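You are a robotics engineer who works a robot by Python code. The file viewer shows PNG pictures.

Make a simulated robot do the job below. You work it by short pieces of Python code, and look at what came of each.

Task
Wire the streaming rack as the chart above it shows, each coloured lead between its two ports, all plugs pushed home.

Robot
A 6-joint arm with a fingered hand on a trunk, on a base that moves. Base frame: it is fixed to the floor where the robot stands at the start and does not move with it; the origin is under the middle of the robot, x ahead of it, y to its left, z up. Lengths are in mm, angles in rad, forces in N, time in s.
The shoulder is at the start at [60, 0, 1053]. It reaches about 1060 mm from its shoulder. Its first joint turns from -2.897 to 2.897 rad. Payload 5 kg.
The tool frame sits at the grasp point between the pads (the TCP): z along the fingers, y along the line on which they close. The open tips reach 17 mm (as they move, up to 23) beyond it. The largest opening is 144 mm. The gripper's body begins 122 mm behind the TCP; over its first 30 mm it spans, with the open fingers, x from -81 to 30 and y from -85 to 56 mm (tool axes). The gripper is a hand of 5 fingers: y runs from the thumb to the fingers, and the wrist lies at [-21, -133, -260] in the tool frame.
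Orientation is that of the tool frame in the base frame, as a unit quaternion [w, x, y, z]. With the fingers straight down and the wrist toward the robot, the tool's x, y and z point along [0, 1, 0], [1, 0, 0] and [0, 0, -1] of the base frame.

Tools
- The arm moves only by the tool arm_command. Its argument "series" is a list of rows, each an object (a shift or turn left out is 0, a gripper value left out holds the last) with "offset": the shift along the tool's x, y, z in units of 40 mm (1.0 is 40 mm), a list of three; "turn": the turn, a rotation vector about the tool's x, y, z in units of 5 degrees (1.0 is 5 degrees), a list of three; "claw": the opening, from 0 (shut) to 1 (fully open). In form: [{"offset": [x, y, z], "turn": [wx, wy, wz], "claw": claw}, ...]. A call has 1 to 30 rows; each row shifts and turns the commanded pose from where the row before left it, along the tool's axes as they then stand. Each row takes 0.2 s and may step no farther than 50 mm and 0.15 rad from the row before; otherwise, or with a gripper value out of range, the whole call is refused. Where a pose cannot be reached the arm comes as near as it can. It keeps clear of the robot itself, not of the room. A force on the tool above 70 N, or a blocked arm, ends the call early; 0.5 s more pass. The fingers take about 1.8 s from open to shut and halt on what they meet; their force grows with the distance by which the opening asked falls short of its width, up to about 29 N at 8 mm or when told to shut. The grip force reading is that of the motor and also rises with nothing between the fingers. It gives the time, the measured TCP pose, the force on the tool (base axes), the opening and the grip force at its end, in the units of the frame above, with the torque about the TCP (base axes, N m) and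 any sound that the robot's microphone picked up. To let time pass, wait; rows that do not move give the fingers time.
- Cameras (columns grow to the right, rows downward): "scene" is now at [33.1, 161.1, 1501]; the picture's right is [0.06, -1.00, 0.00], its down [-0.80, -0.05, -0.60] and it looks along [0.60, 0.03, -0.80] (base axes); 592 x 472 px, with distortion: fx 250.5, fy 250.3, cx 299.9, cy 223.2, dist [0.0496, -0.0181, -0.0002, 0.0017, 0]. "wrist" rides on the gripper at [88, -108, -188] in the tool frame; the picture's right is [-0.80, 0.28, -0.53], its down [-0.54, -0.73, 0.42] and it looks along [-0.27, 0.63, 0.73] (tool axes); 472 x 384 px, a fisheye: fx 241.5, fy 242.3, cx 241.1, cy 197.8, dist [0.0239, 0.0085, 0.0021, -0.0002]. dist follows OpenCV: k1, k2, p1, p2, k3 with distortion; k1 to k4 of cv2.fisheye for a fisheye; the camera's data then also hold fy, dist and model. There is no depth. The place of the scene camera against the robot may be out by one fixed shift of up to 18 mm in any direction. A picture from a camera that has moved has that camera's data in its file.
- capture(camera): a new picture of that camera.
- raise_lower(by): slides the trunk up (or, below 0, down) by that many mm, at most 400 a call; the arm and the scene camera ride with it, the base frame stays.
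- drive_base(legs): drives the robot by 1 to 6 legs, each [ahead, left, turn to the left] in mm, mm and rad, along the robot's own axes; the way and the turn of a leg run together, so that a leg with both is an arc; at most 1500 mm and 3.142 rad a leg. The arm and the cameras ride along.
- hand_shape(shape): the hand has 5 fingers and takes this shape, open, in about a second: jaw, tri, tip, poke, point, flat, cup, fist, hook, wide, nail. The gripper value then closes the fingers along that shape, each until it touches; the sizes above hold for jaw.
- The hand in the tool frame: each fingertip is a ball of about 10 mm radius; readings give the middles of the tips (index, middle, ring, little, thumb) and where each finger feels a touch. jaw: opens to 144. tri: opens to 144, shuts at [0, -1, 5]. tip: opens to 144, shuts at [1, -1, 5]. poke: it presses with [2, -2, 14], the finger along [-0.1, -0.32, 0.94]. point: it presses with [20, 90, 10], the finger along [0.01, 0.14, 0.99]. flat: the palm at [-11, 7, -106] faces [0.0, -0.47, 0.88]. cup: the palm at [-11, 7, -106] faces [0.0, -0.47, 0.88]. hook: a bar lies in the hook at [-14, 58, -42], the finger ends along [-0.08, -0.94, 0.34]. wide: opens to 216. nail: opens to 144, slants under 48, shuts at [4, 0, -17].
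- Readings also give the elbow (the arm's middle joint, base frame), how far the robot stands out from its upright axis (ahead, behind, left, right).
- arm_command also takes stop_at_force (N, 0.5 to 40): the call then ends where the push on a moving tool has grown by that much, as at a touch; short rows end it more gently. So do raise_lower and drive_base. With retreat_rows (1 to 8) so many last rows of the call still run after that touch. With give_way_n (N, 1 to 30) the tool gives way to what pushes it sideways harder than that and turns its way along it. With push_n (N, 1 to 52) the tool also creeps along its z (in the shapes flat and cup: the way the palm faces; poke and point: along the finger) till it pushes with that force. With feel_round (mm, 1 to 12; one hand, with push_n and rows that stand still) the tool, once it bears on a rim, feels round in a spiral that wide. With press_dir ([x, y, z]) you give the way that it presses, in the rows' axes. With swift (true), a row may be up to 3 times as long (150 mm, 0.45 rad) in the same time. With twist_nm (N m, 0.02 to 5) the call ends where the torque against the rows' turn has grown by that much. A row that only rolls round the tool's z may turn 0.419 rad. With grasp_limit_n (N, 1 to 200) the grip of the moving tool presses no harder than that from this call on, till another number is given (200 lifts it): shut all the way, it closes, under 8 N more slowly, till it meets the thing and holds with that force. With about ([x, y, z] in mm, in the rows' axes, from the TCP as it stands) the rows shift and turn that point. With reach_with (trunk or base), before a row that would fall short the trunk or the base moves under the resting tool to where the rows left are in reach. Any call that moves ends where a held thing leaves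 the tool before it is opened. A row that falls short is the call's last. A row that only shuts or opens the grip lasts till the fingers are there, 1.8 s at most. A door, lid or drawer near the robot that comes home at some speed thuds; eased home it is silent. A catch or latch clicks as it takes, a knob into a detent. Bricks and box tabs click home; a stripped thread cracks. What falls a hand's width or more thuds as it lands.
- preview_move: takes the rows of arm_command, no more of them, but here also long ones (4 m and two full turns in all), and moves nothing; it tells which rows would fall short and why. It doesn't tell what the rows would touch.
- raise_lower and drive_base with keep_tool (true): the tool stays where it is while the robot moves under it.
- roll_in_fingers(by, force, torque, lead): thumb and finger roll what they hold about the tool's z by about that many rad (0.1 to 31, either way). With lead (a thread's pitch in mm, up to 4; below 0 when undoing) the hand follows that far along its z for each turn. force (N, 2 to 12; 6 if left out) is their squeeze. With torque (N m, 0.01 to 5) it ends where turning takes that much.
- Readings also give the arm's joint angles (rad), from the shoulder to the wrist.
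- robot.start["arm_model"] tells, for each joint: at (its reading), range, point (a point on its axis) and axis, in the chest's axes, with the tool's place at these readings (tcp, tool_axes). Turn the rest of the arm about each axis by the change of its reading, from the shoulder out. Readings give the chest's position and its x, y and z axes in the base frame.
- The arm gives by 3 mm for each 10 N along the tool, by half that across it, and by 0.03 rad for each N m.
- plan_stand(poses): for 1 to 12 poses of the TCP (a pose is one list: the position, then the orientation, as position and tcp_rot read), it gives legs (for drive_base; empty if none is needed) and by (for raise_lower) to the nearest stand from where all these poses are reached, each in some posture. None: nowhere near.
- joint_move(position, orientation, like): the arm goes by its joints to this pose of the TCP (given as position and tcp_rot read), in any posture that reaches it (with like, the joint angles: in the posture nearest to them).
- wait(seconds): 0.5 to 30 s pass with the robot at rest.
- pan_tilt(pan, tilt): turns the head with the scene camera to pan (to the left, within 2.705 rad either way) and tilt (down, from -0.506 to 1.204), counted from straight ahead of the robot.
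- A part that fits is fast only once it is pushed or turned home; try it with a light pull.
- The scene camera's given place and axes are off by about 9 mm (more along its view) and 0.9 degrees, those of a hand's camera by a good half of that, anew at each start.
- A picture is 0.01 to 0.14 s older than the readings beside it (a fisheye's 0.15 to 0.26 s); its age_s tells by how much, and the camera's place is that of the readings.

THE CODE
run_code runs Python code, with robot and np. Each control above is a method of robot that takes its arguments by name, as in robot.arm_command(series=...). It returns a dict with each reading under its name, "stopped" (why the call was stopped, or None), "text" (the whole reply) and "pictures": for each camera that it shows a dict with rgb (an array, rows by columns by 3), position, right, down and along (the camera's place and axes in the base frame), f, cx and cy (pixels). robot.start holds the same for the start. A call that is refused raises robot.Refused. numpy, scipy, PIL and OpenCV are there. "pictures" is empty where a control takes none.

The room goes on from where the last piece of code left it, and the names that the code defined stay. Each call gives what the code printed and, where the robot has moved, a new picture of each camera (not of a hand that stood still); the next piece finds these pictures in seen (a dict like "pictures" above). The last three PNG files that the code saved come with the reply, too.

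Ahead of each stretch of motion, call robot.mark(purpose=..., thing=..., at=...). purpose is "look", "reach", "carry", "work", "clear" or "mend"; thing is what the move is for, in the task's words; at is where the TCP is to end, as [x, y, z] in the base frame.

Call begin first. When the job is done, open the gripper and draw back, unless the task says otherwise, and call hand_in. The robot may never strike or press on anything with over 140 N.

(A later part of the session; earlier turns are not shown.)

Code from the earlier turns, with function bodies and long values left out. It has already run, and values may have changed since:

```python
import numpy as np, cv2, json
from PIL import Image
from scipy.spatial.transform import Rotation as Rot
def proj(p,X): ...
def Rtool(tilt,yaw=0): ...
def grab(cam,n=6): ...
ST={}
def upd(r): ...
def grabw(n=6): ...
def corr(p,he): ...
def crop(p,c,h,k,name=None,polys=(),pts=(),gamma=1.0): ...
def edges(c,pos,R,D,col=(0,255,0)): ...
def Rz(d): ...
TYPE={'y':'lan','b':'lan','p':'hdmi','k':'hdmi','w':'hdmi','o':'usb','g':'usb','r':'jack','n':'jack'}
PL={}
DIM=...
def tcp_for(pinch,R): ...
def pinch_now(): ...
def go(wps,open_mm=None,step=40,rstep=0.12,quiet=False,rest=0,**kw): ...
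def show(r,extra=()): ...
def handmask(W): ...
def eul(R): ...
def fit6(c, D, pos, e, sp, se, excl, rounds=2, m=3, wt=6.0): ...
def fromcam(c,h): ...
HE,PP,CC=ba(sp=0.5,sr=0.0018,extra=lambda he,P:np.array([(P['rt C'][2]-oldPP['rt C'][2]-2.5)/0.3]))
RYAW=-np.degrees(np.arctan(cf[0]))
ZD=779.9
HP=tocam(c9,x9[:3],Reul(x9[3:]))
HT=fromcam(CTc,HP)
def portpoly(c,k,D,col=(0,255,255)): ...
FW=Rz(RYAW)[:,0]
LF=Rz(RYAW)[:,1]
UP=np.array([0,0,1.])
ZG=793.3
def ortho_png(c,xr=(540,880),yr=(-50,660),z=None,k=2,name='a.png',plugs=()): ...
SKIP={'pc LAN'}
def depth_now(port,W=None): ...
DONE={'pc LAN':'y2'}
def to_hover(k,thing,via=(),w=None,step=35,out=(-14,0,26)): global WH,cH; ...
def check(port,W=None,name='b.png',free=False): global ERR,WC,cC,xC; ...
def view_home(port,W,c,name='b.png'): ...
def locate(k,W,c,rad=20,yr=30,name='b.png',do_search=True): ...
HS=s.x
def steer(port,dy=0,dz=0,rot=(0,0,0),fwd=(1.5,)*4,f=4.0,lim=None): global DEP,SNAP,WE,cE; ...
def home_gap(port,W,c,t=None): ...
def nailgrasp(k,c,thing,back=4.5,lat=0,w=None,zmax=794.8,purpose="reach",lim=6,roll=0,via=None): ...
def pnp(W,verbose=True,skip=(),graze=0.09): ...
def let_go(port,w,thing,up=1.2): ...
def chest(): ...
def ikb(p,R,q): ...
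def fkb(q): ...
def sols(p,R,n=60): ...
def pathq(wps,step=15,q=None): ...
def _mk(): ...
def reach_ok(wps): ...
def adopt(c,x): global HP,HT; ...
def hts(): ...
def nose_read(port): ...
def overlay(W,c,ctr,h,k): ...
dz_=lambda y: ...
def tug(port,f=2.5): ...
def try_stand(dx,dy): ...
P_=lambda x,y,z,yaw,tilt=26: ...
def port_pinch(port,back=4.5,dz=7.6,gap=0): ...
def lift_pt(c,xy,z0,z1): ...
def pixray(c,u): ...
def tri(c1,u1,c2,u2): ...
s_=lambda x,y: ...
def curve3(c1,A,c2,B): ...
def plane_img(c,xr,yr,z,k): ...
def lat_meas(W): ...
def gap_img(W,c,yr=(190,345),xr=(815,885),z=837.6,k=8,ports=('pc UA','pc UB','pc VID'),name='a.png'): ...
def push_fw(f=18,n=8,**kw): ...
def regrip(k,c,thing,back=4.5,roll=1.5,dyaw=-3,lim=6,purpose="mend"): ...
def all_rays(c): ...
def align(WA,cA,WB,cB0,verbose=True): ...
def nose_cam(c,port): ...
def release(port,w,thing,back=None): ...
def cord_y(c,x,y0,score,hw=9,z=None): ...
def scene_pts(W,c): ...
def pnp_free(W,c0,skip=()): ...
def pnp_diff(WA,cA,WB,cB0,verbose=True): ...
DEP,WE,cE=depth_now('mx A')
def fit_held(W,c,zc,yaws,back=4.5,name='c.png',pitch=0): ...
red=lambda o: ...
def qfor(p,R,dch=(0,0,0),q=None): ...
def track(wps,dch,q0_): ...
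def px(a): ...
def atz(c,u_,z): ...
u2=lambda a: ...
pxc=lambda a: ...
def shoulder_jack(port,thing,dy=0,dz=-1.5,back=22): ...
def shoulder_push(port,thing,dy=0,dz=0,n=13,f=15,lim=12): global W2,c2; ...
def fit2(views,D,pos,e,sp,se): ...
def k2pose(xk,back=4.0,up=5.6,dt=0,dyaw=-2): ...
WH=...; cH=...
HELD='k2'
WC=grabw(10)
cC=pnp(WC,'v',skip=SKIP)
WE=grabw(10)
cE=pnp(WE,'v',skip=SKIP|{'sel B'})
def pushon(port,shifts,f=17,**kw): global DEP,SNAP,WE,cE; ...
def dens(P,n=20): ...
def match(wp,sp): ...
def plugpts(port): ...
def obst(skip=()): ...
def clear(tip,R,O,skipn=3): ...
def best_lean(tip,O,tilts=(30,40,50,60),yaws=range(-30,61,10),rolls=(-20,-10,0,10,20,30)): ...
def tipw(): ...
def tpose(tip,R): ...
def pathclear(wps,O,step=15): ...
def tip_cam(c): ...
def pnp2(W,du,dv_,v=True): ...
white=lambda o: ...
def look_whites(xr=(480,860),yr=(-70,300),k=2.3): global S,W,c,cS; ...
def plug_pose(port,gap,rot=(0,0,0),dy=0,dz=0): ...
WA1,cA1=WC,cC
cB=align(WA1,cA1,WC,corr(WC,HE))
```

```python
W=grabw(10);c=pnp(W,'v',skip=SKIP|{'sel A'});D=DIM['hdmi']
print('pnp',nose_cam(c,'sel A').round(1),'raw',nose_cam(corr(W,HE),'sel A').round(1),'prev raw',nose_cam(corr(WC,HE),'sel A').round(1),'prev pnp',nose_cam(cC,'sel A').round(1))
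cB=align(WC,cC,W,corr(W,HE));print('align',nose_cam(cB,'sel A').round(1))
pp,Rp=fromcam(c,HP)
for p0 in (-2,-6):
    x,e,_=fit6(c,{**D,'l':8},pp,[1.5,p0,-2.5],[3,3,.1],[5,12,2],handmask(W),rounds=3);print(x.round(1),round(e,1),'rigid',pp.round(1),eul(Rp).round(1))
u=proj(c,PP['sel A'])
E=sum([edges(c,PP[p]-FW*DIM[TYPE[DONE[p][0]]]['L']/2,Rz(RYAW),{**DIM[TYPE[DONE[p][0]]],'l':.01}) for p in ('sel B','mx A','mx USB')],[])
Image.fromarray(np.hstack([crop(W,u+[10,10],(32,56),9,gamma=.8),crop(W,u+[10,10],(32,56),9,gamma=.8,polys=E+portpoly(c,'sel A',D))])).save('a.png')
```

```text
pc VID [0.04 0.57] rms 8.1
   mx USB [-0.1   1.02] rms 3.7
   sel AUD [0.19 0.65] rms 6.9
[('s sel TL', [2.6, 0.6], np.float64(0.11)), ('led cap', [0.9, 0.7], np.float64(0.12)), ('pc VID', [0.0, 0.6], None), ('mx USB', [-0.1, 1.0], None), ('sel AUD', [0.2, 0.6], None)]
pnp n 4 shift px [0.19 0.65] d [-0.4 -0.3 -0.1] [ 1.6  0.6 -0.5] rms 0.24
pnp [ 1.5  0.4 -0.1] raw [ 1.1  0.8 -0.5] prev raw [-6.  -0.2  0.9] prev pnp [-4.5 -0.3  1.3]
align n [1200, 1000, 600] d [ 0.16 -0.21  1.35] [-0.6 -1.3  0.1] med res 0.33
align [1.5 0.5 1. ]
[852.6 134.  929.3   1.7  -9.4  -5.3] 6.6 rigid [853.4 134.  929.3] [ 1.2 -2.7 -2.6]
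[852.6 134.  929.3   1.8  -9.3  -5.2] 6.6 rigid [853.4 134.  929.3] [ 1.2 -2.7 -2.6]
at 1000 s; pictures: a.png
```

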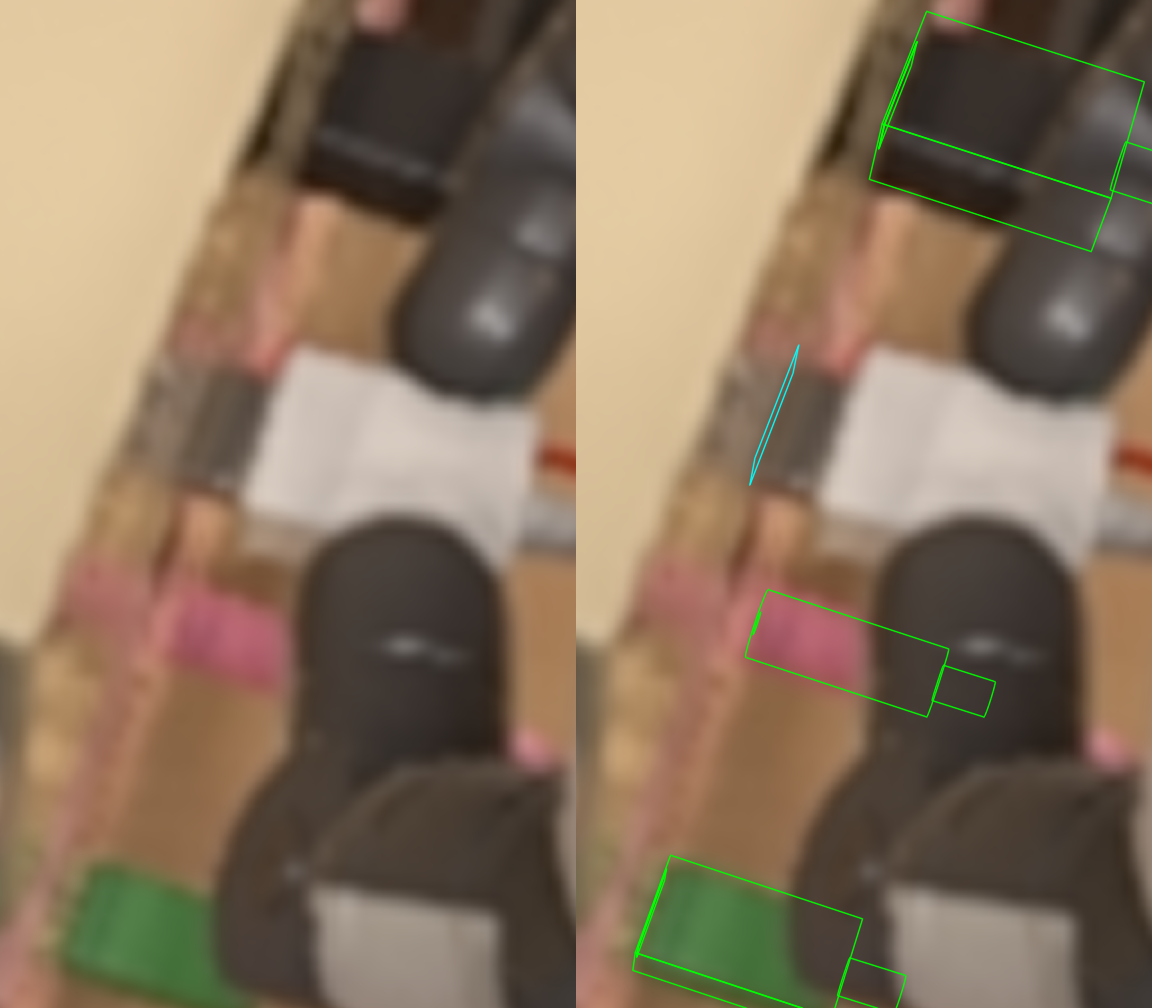

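```python
def pushon(port,shifts,f=17,pitch=0,**kw):
    global DEP,WE,cE,SNAP
    D=DIM[TYPE[HELD[0]]];nose_t=HT[0]+HT[1][:,0]*(D['L']/2+D['l'])
    R=ST['R'];n=sum(1 for a,b in shifts if a or b)
    rows=[{'offset':(R.T@(LF*a+UP*b)/40).tolist(),'turn':(R.T@(-LF)*pitch/n/5).tolist()} if (a or b) else {} for a,b in shifts]
    if pitch: kw['about']=nose_t.tolist()
    r=upd(robot.arm_command(series=rows,push_n=f,press_dir=(R.T@FW).tolist(),**kw));show(r,('torque',))
    SNAP=any(l.startswith('heard') and ('snap' in l or 'click' in l) for l in r['text'].split('\n'))
    DEP,WE,cE=depth_now(port,grabw(6));print('nose',DEP.round(1),nose_read(port).round(1),'snap',SNAP);view_home(port,WE,cE)
    pp,Rp=fromcam(cE,HP);x,e,_=fit6(cE,{**D,'l':max(.3,8.5-DEP[0])},pp,[1.5,-4,-2.5],[3,3,.1],[5,12,2],handmask(WE),rounds=3);print('fit',x.round(1),round(e,1),'rigid',pp.round(1),eul(Rp).round(1))
print(Rot.from_rotvec(-LF*0.1).as_matrix()@FW)
pushon('sel A',[(0.1,-0.6),(0.1,-0.7),(0,-0.6)]+[(0,0)]*3,f=4.5,pitch=1.8)
print(hts())
```

```text
[0.99480881 0.01971618 0.09983342]
t 1001.9 pinch [846.5 133.  935.7] tilt 24.9 yaw -1.3 roll 3.7 F [-4.3, -1.4, 3.0] open 13.8 gf 7.8 tips [4.6, 16.0, -14.7] [1.4, -20.0, -18.3] stop None
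    mean force: [-4.41, -0.59, 3.37]
    torque: [-0.1, -0.06, -0.04]
    touch: [[2.8, 8.5, -15.1], -, -, -, [2.0, -10.8, -17.4]]
nose [ 2.  -0.7 -1. ] [ 0.2 -0.4 -0.3] snap False
fit [852.8 132.9 927.8   2.8  -4.6  -4.6] 7.0 rigid [853.9 133.  927.8] [ 1.1 -1.1 -2.4]
[np.float64(14.8), np.float64(16.5)]
at 1002 s; pictures: scene, wrist, b.png
```

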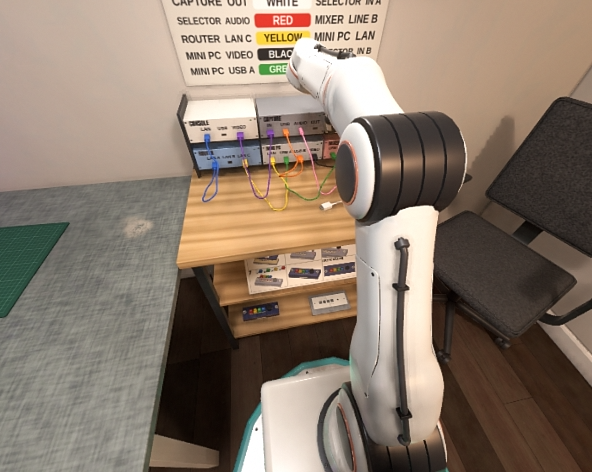

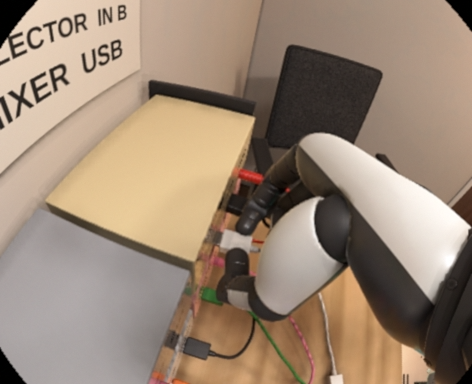

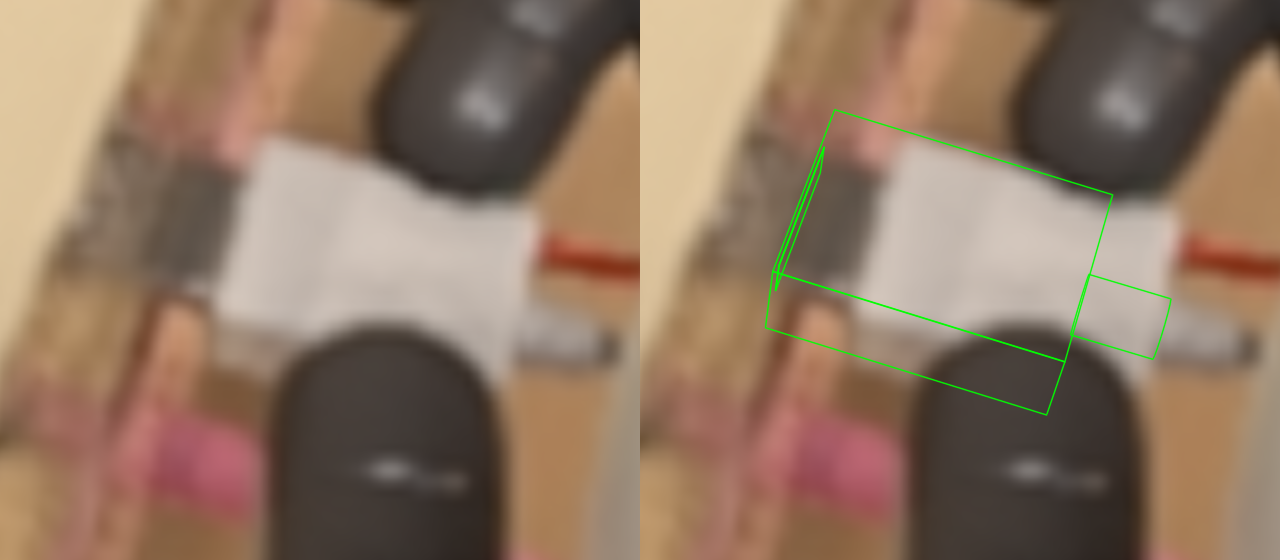

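```python
pushon('sel A',[(0.3,-0.3),(0.3,-0.3)]+[(0,0)]*5,f=12,grasp_limit_n=20)
print(hts())
```

```text
t 1003.5 pinch [849.2 133.5 936.2] tilt 24.9 yaw -1.4 roll 3.6 F [-9.8, -1.2, 2.1] open 13.3 gf 19.8 tips [4.6, 16.0, -14.7] [1.9, -19.3, -18.2] stop None
    mean force: [-9.37, -1.71, 3.5]
    torque: [-0.03, -0.09, -0.06]
    touch: [[0.9, 9.5, -11.7], -, -, -, [-0.6, -11.2, -14.2]]
nose [ 3.7 -0.4 -1. ] [ 3.  -0.1  0.2] snap False
fit [854.  132.9 927.8   2.6  -8.5  -3.8] 7.2 rigid [855.7 133.4 927.8] [ 0.9 -1.1 -2.3]
[np.float64(10.9), np.float64(12.5)]
at 1003 s; pictures: scene, wrist, b.png
```

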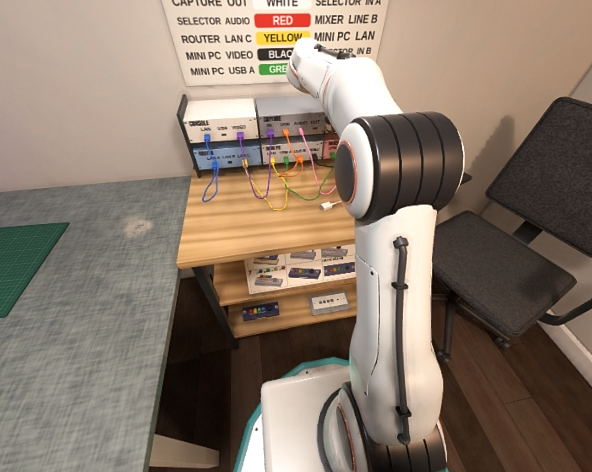

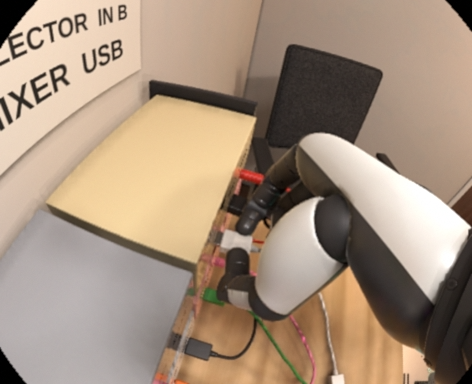

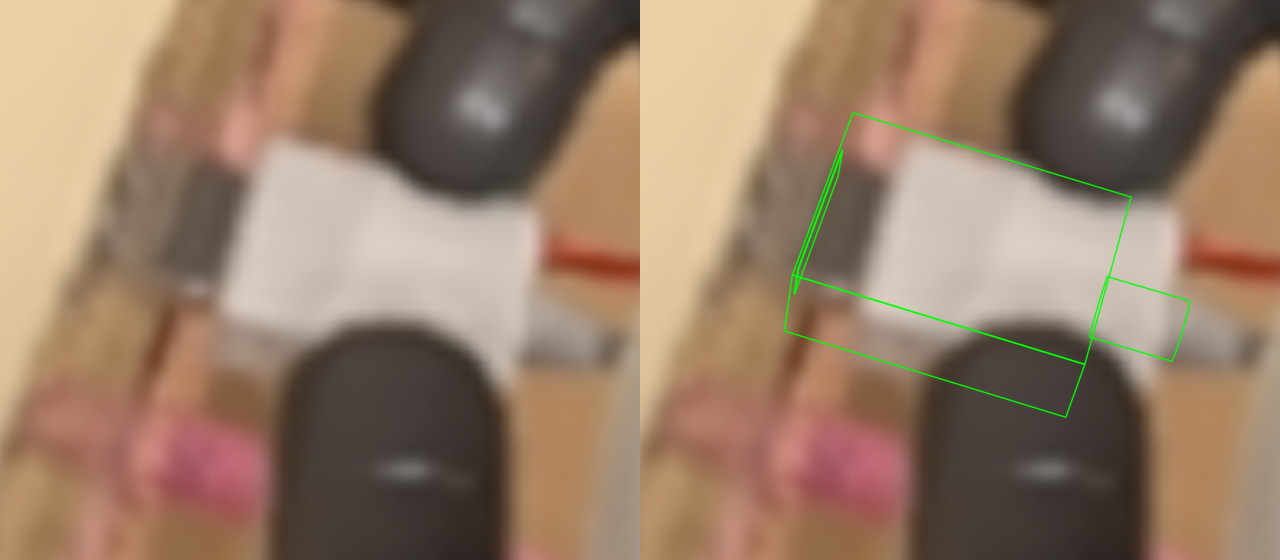

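```python
def pushon(port,shifts,f=17,pitch=0,yaw=0,**kw):
    global DEP,WE,cE,SNAP
    D=DIM[TYPE[HELD[0]]];nose_t=HT[0]+HT[1][:,0]*(D['L']/2+D['l']-1.5)
    R=ST['R'];n=sum(1 for a,b in shifts if a or b)
    rows=[{'offset':(R.T@(LF*a+UP*b)/40).tolist(),'turn':(R.T@(-LF*pitch+UP*yaw)/n/5).tolist()} if (a or b) else {} for a,b in shifts]
    if pitch or yaw: kw['about']=nose_t.tolist()
    r=upd(robot.arm_command(series=rows,push_n=f,press_dir=(R.T@FW).tolist(),**kw));show(r,('torque',))
    SNAP=any(l.startswith('heard') and ('snap' in l or 'click' in l) for l in r['text'].split('\n'))
    DEP,WE,cE=depth_now(port,grabw(6));print('nose',DEP.round(1),nose_read(port).round(1),'snap',SNAP);view_home(port,WE,cE)
    pp,Rp=fromcam(cE,HP);x,e,_=fit6(cE,{**D,'l':max(.3,8.5-DEP[0])},pp,[1.5,-4,-2.5],[3,3,.1],[5,12,2],handmask(WE),rounds=3);print('fit',x.round(1),round(e,1),'rigid',pp.round(1),eul(Rp).round(1))
pushon('sel A',[(0.05,-0.3),(0.05,-0.3),(0.05,-0.3)]+[(0,0)]*6,f=17,yaw=-2.5)
print(hts())
```

```text
t 1005.5 pinch [852.2 132.2 936.1] tilt 25.3 yaw -4.1 roll 3.6 F [-15.7, -2.5, 4.2] open 13.3 gf 20.2 tips [4.0, 17.6, -15.1] [1.6, -19.4, -19.3] stop None
    mean force: [-15.1, -4.13, 4.9]
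    torque: [0.04, -0.18, -0.01]
    touch: [[1.1, 9.9, -13.4], -, -, -, [-2.2, -9.6, -13.3]]
nose [ 6.3 -0.9 -0.7] [ 6.  -2.7  0.2] snap False
fit [856.4 134.7 928.    2.3   4.3  -3.1] 8.0 rigid [858.2 133.9 928. ] [-1.7 -0.8 -2.3]
[np.float64(12.5), np.float64(11.0)]
at 1006 s; pictures: scene, wrist, b.png
```

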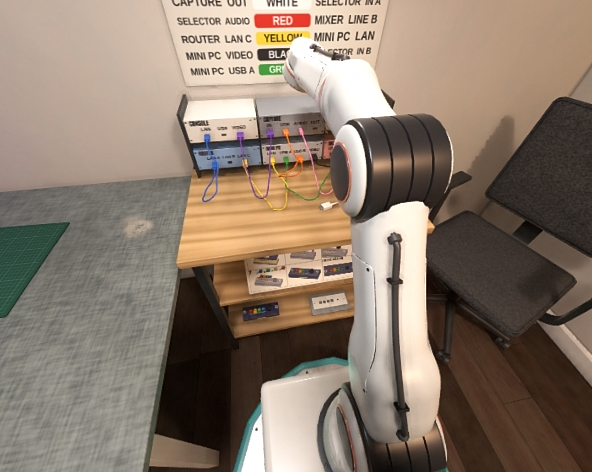

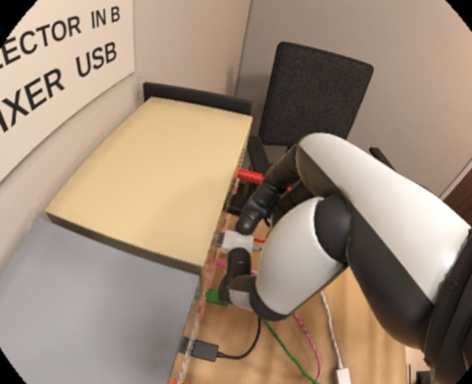

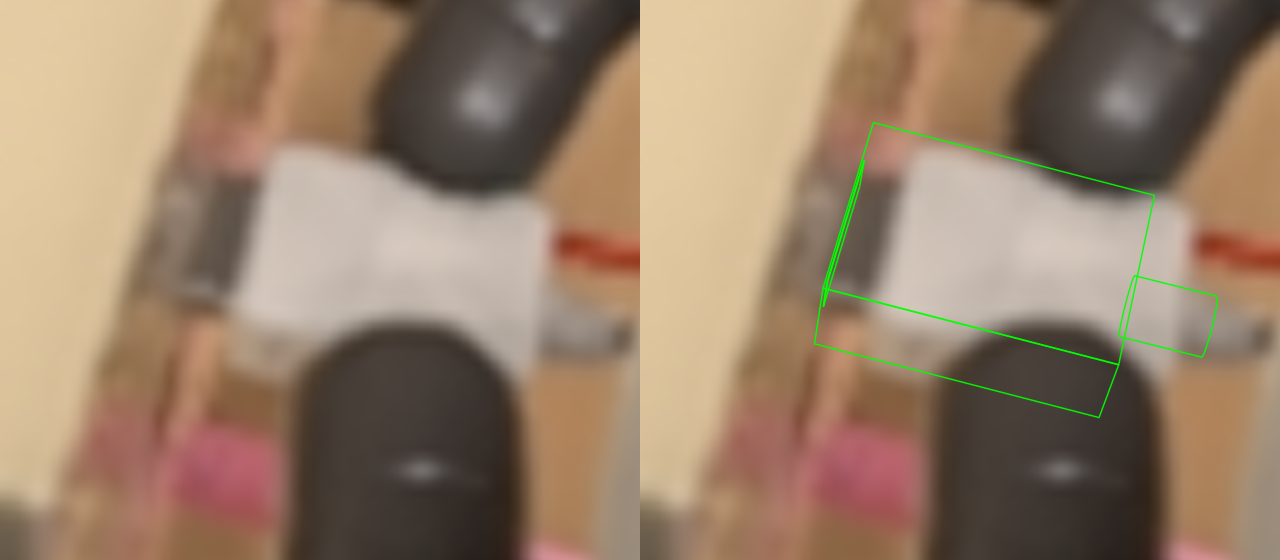

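```python
pushon('sel A',[(0,0),(0,0),(-0.4,0.1),(0,0),(0.5,-0.4),(0.2,-0.1)]+[(0,0)]*4,f=20)
print(hts())
```

```text
t 1007.8 pinch [857.6 133.3 935.5] tilt 25.2 yaw -4.2 roll 3.6 F [-17.4, -2.4, 5.5] open 13.4 gf 20.4 tips [4.0, 17.6, -15.1] [0.2, -18.8, -19.2] stop None
    mean force: [-16.66, -2.72, 6.42]
    torque: [-0.05, -0.18, -0.12]
    touch: [[1.5, 9.4, -12.2], -, -, -, [-2.1, -9.8, -13.1]]
    heard: snap
nose [12.1 -1.4  0.9] [11.4 -1.8 -0.4] snap True
fit [862.2 133.  929.6  11.5   8.3  -4.6] 7.4 rigid [864.  133.5 929.6] [-1.8 -0.8 -2.4]
[np.float64(11.6), np.float64(10.9)]
at 1008 s; pictures: scene, wrist, b.png
```

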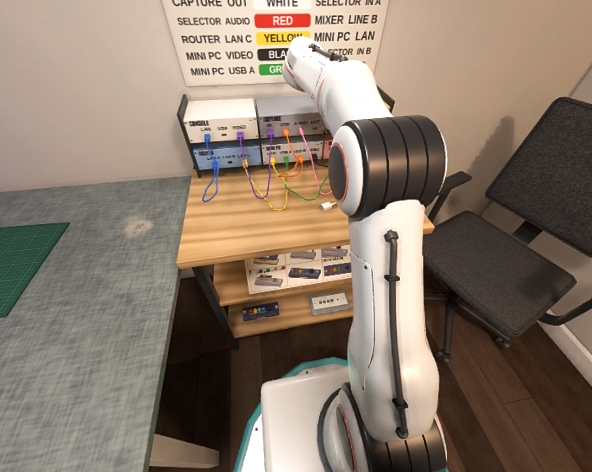

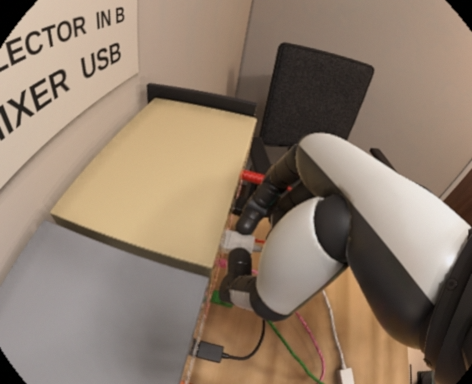

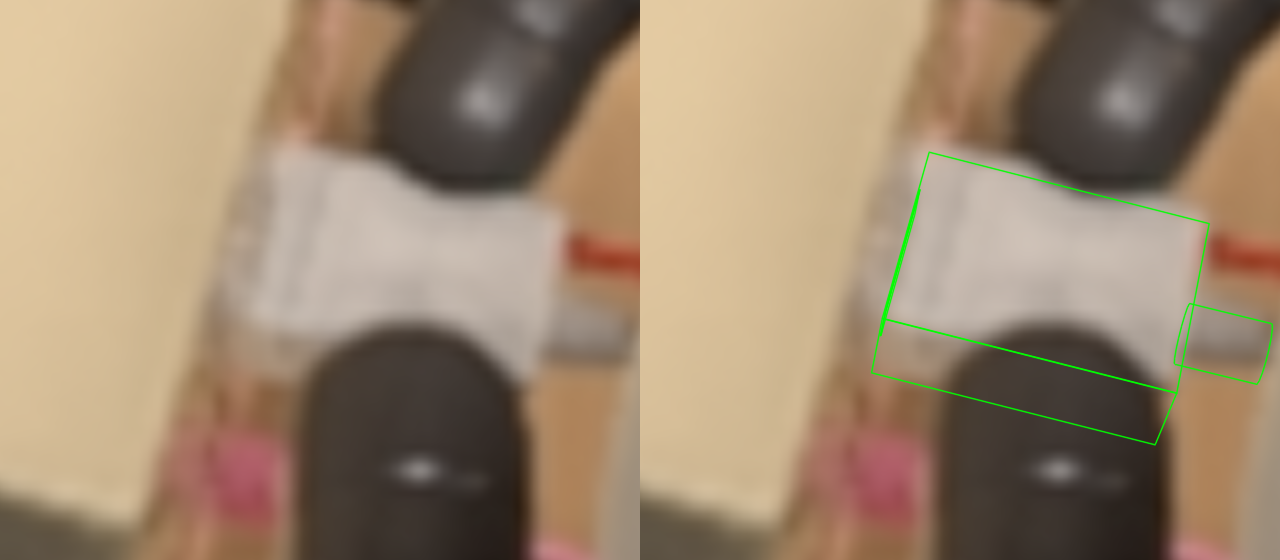

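```python
wps=release('sel A',23,"white lead's plug in sel A")
R1=Rtool(25,5)
wps+=[(tcp_for(np.array([825,140,978.]),R1),R1)]
assert reach_ok(wps)
go(wps,grasp_limit_n=8,step=18)
W=grabw(10);c=pnp(W,True,skip=SKIP);S=grab('scene',10);cS=corr(S,HS)
for p in ('sel A','sel B','sel AUD','pc VID','mx USB','mx A','mx B'): print(p,home_gap(p,W,c))
Image.fromarray(np.hstack([ortho_png(c,(500,860),(0,340),ZD+5,2.3,None),ortho_png(cS,(500,860),(0,340),ZD+5,2.3,None)])).save('a.png')
crop(W,proj(c,PP['sel A']-FW*15)-[0,15],(40,45),10,'b.png',gamma=.8);
```

```text
t 1009.3 pinch [856.1 135.7 935.7] tilt 25.2 yaw -3.8 roll 4.0 F [0.1, 1.0, 2.9] open 20.5 gf 0.0 tips [3.9, 19.7, -16.2] [0.0, -23.9, -17.3] stop None
    mean force: [-0.27, 0.46, 3.88]
    touch: [[0.1, 37.7, -12.6], -, -, -, -]
ik err 0.0 margins [2.83 1.61 1.17 1.64 1.4  1.44] end [ 0.03  0.29  0.    1.33 -1.04  1.31  1.42]
t 1010.8 pinch [826.  136.6 976.1] tilt 24.5 yaw 5.1 roll -0.2 F [0.7, -0.5, -0.3] open 23.0 gf 0.1 tips [3.4, 22.4, -14.8] [3.0, -22.8, -16.5] stop None
pnp n 10 shift px [1.62 1.77] d [-1.2 -0.2  1.1] [ 4.7 -1.8  4.8] rms 0.43
sel A (-0.5, 5.3)
sel B (0.8, 5.3)
sel AUD (-0.8, 6.8)
pc VID (0.5, 8.4)
mx USB (-0.3, 3.8)
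mx A (2.0, 4.3)
mx B (0.4, 7.1)
at 1011 s; pictures: scene, wrist, a.png, b.png
```

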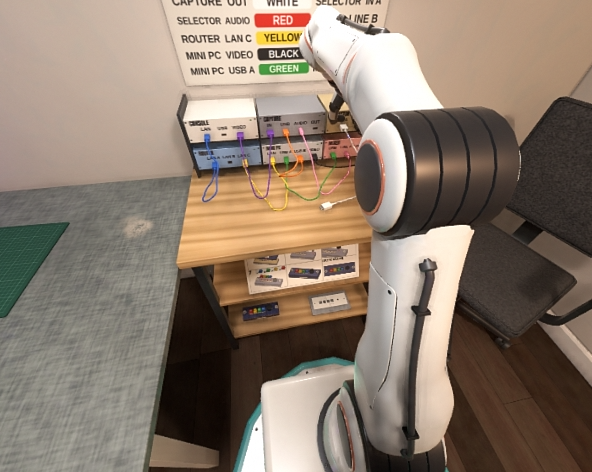

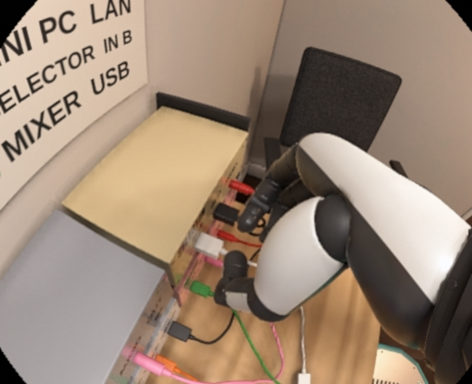

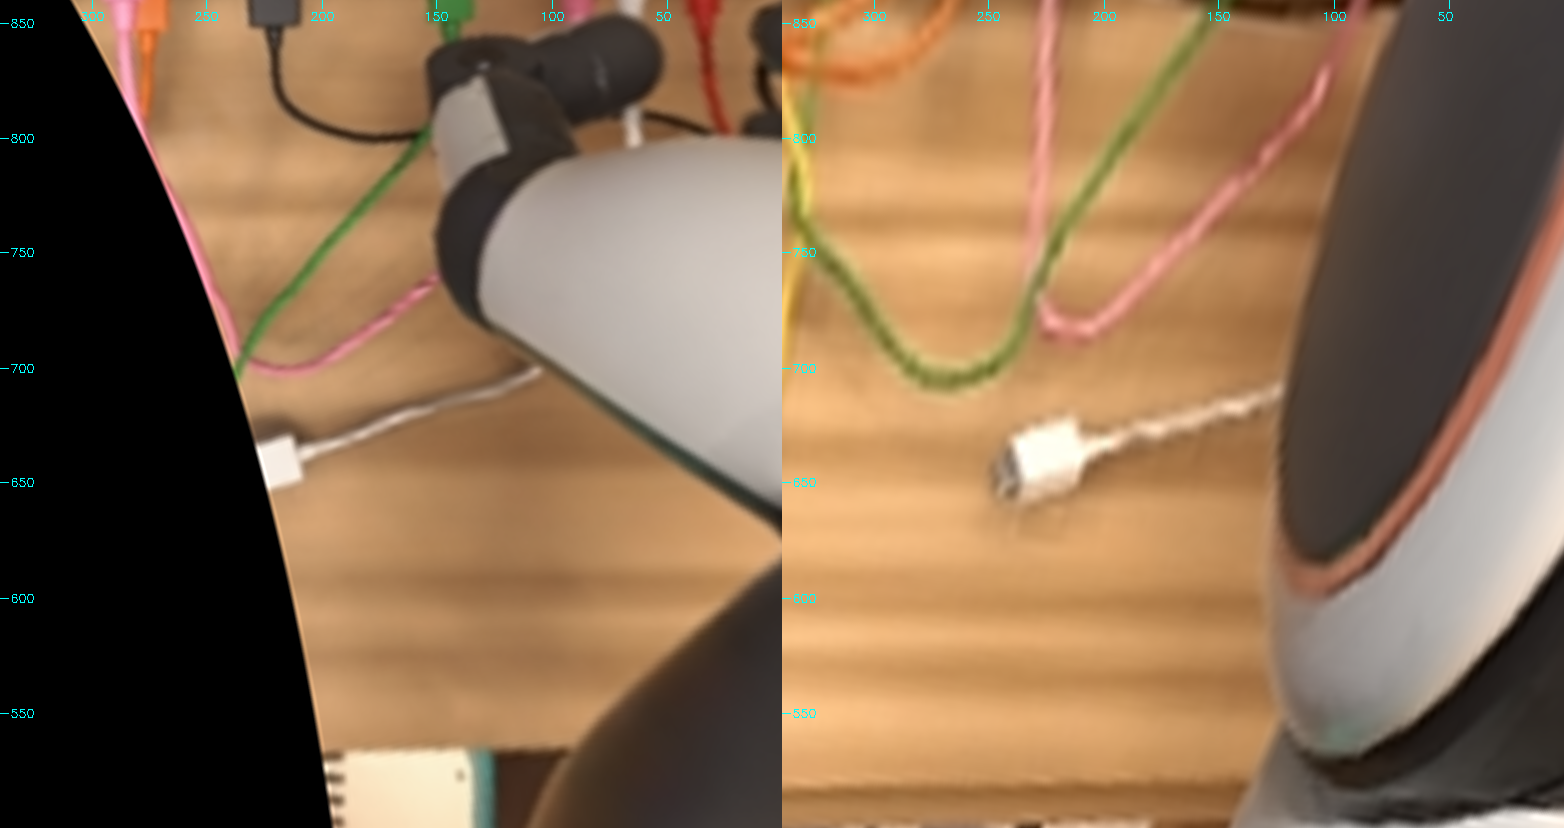

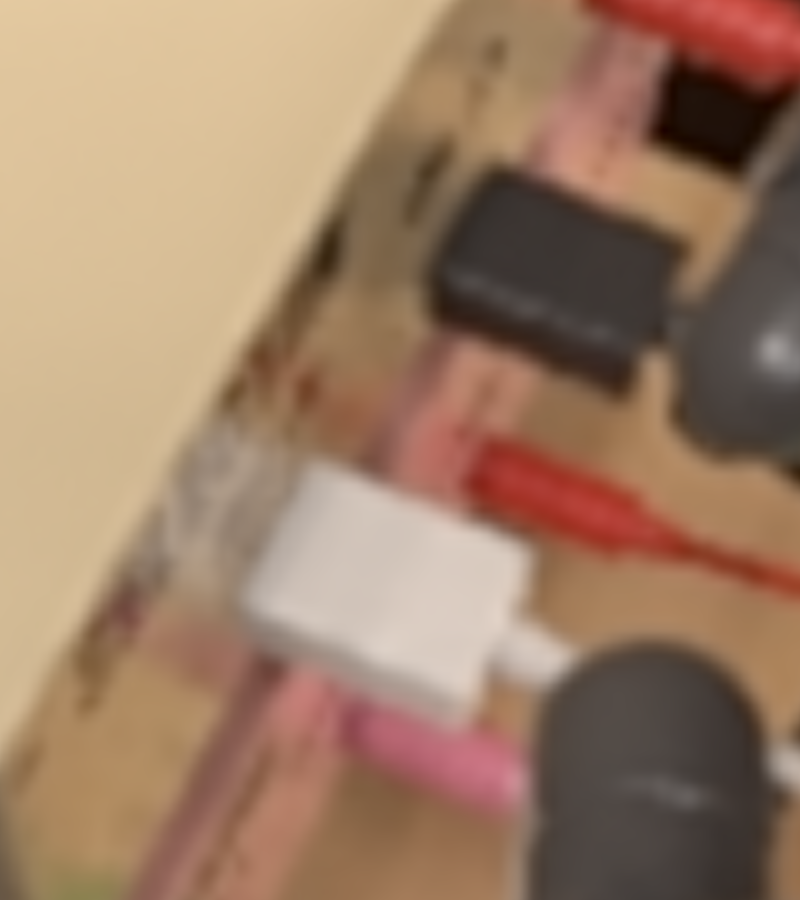

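```python
PL['w1']['pos']=np.array([657,224,ZD+5.15]);PL['w1']['yaw']=106.
p0=pinch_now()
for yw in (90,96,102,106):
    Rg=Rtool(26,yw);Rm=Rtool(26,yw*.6);g=np.array([658,220,ZG])
    wps=[(tcp_for(np.array([760,160,975.]),Rtool(26,20)),Rtool(26,20)),(tcp_for(np.array([665,200,900.]),Rtool(26,yw*.85)),Rtool(26,yw*.85)),(tcp_for(g+[0,-15,30],Rg),Rg),(tcp_for(g,Rg),Rg)]
    print(yw,reach_ok(wps))
print(robot.start['arm_model'])
```

```text
ik err 0.0 margins [2.39 1.33 0.49 1.89 1.66 1.62] end [ 0.45  0.07  0.    2.08  0.75  0.89 -1.19]
90 True
ik err 0.0 margins [2.38 1.35 0.54 1.89 1.66 1.62] end [ 0.46  0.12  0.    2.02  0.7   0.99 -1.29]
96 True
ik err 0.0 margins [2.37 1.36 0.6  1.89 1.66 1.62] end [ 0.47  0.17  0.    1.96  0.65  1.09 -1.38]
102 True
ik err 0.0 margins [2.37 1.36 0.65 1.89 1.64 1.57] end [ 0.47  0.2   0.    1.92  0.61  1.16 -1.43]
106 True
{'at': [0.61977, -0.25779, 0.0, 1.90904, 0.11729, 1.15576, -1.08298], 'range': [[-2.86234, 2.86234], [-1.46608, 2.05949], [0.0, 0.0], [0.03491, 2.56563], [-2.86234, 2.86234], [-2.86234, 2.86234], [-3.00197, 3.00197]], 'point': [[59.7, 0.0, -171.4], [59.7, 0.0, 0.3], [37.6, 15.7, 102.9], [16.9, 30.4, 352.3], [126.0, -47.5, 380.8], [352.4, -209.0, 358.4], [394.5, -209.0, 302.5]], 'axis': [[0.0003, 0.0, -1.0], [0.5809, 0.814, 0.0002], [0.0, 0.0, 0.0], [0.5809, 0.814, 0.0002], [0.8114, -0.579, -0.0801], [0.912, 0.4057, 0.0611], [0.602, -0.0002, -0.7985]], 'slides': [False, False, False, False, False, False, False], 'tcp': [485.8, -187.7, 98.2], 'tool_axes': [[0.0002, 1.0, -0.0001], [1.0, -0.0002, 0.0003], [0.0003, -0.0001, -1.0]]}
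at 1011 s; pictures: scene, wrist
```

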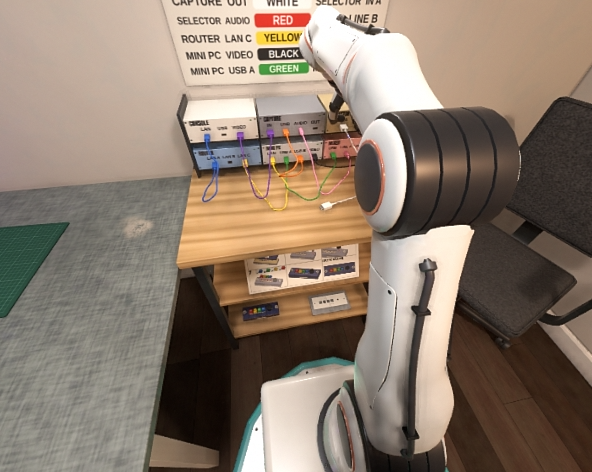

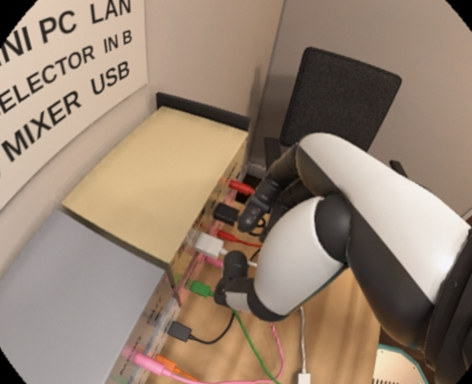

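```python
thing="white lead's plug for cap OUT"
PL['w1']['yaw']=103.
via=[(tcp_for(np.array([750,165,975.]),Rtool(26,30)),Rtool(26,30)),(tcp_for(np.array([668,200,905.]),Rtool(26,88)),Rtool(26,88))]
to_hover('w1',thing,via=via,w=27,out=None,step=32)
PL['w1']['yaw']=106.
locate('w1',WH,cH,14,15)
S=grab('scene',6);crop(S,(335,175),(75,60),7,'a.png');
```

```text
ik err 0.0 margins [2.36 1.37 0.67 1.9  1.66 1.63] end [ 0.5   0.18  0.    1.88  0.57  1.19 -1.37]
t 1014.9 pinch [662.6 201.6 814.9] tilt 26.1 yaw 103.1 roll 0.4 F [-0.1, -0.5, -0.5] open 24.6 gf 0.0 tips [2.8, 24.0, -14.9] [3.4, -24.0, -16.9] stop None
    mean force: [0.14, 0.05, -0.25]
pnp n 11 shift px [-0.43  0.08] d [ 0.6 -0.9  1.1] [-0.4  1.6 -0.1] rms 0.09
search w1 score 0.79 [661. 228. 103.]
w1 [659.7 225.5 785.1 106.3] moved [ 0.9  1.6  0.  -3.7] rms 6.3
at 1015 s; pictures: scene, wrist, b.png, a.png
```

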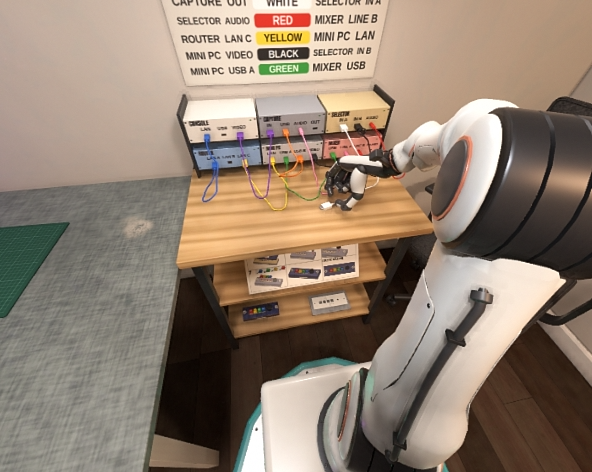

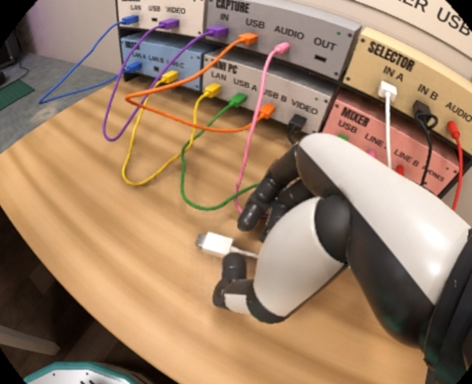

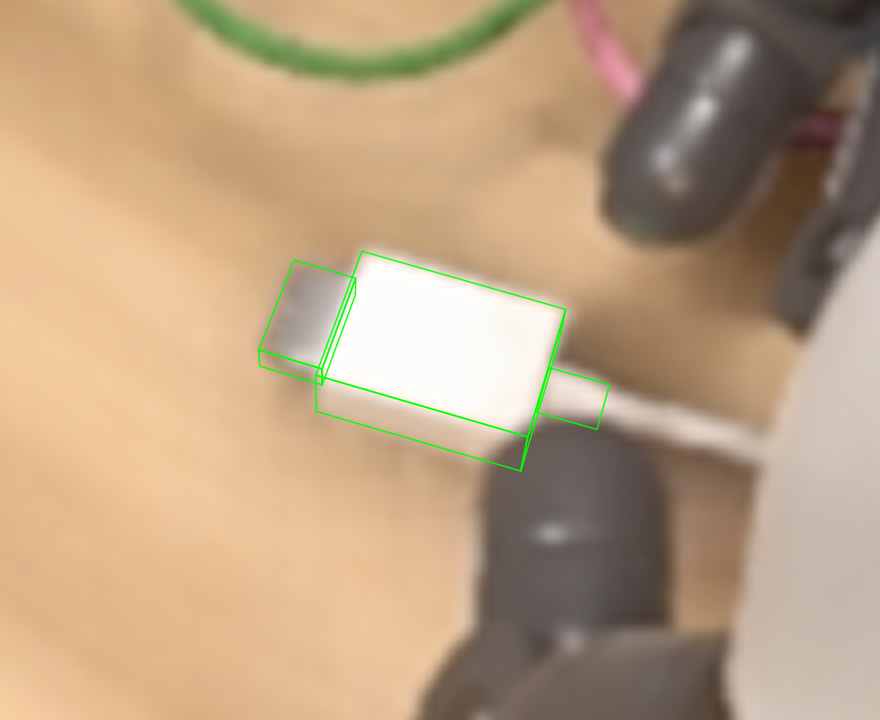

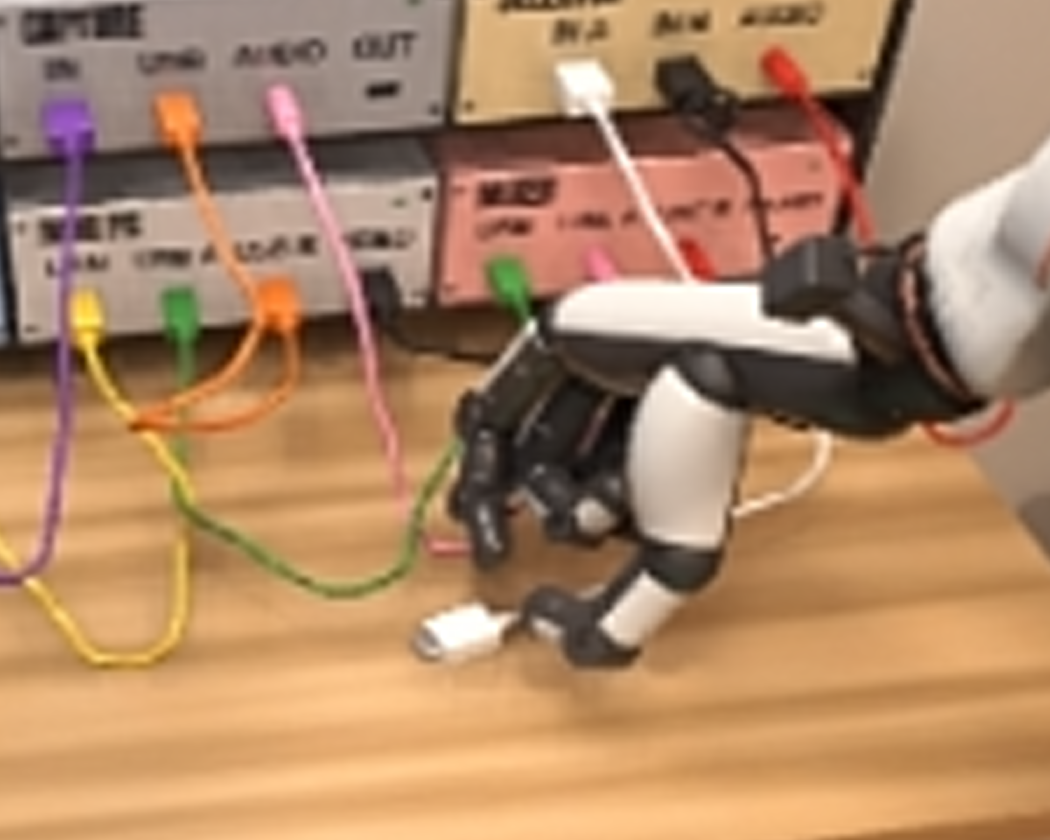

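```python
PL['w1']['yaw']=104.
ok=nailgrasp('w1',cH,thing,back=3.5,w=27,roll=0.4,lim=8)
print(ok,hts())
```

```text
ik err 0.0 margins [2.4  1.66 0.63 2.24 1.74 1.61] end [ 0.46  0.19  0.    1.94  0.62  1.12 -1.39]
t 1017.6 pinch [660.  222.3 793. ] tilt 25.8 yaw 104.1 roll -0.4 F [-0.4, 0.4, 0.7] open 26.7 gf 0.0 tips [3.5, 23.7, -15.7] [3.4, -24.0, -16.9] stop stopped in row 10: the force on the tool changed by as much as was asked; the commanded pose now lies on the row's line, as far along as the tool got
    touch: [[-2.6, 16.4, -7.1], -, -, -, -]
    stopped in row 10: the force on the tool changed by as much as was asked; the commanded pose now lies on the row's line, as far along as the tool got
aim [660.6 222.1 791.5]
   index [676.3 225.7 781.3]
t 1020.2 pinch [660.  223.3 791.9] tilt 25.7 yaw 104.1 roll -0.3 F [0.5, -0.4, 2.8] open 14.8 gf 8.3 tips [3.7, 16.8, -15.8] [2.4, -19.6, -17.5] stop None
    mean force: [-0.41, 0.21, 3.48]
    torque: [-0.01, -0.06, -0.03]
    touch: [[0.6, 10.4, -13.0], -, -, -, [3.8, -11.4, -17.9]]
   index [670.4 225.6 786.9]
   thumb [649.1 221.  792.8]
pnp n 11 shift px [0.64 0.21] d [-0.3 -0.4  0.4] [ 0.7 -1.6  0.5] rms 0.09
held [659.4 225.7 785.1 110.7  -0.   -0.1] rms 6.5 in tool [  4.2  -1.1 -10. ] yaw vs hand 6.6
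True [np.float64(11.9), np.float64(17.8)]
at 1020 s; pictures: scene, wrist, c.png
```

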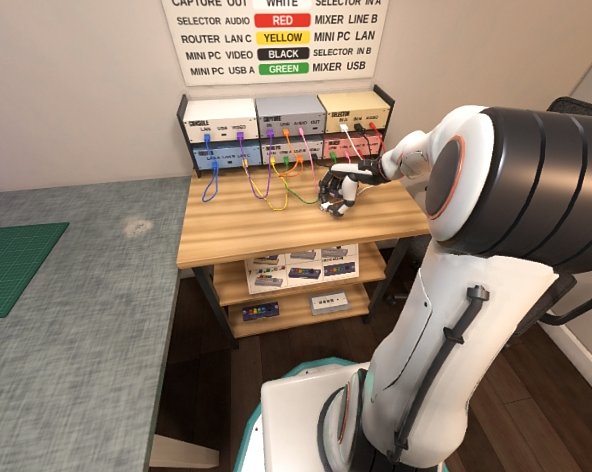

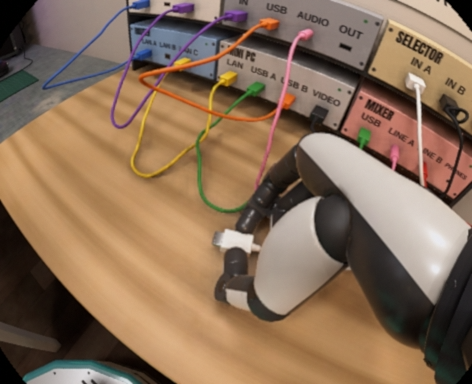

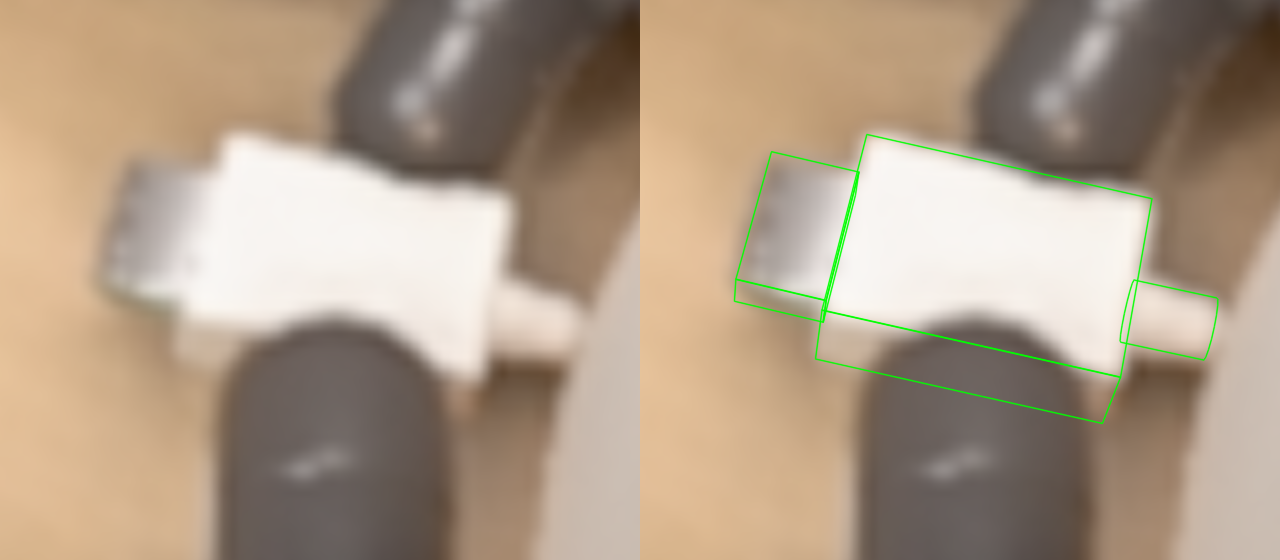

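```python
pA,RA=plug_pose('cap OUT',16,(-1,-1.5,2.0),0,3.5)
R0_=ST['R'].copy();p0=pinch_now()
wps=[(tcp_for(p0+[-2,0,14],R0_),R0_),(tcp_for(p0+[-6,0,40],R0_),R0_),(tcp_for(np.array([660,215,880.]),Rtool(26,65)),Rtool(26,65)),(tcp_for(np.array([710,215,935.]),Rtool(26,12)),Rtool(26,12)),(pA-FW*50+UP*4,RA),(pA,RA)]
assert reach_ok(wps)
robot.mark(purpose="carry",thing="white lead's plug to cap OUT",at=pA.round().tolist())
go(wps,step=25,rest=3);print(hts())
check('cap OUT');print(nose_read('cap OUT'))
S=grab('scene',6);cS=corr(S,HS);Image.fromarray(crop(S,(335,175),(75,60),7)).save('a.png')
```

```text
ik err 0.0 margins [2.4  1.24 0.43 1.67 1.27 1.31] end [-0.14  0.42  0.    1.24 -1.19  1.6   1.63]
t 1025.6 pinch [831.2 222.8 934.8] tilt 23.7 yaw -6.4 roll -2.3 F [-0.6, 0.1, 0.4] open 14.2 gf 3.4 tips [4.8, 16.6, -14.6] [2.4, -19.6, -17.5] stop None
    mean force: [-0.71, -0.21, 0.36]
    touch: [[3.9, 8.8, -14.7], -, -, -, [3.8, -11.8, -17.3]]
[np.float64(14.9), np.float64(17.2)]
pnp n 10 shift px [1.43 0.79] d [-1.2 -0.5 -0.3] [ 1.7 -1.6 -2.2] rms 0.51
nose rigid [-14.   -0.7  -0.1] [-0.6 -1.9  2.1]  refit [-13.9   0.1  -0.1] [ 0.8 -2.  -0.4] rms 5.0
[-14.96767772  -1.07752019  -0.11937982]
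at 1026 s; pictures: scene, wrist, b.png, a.png
```

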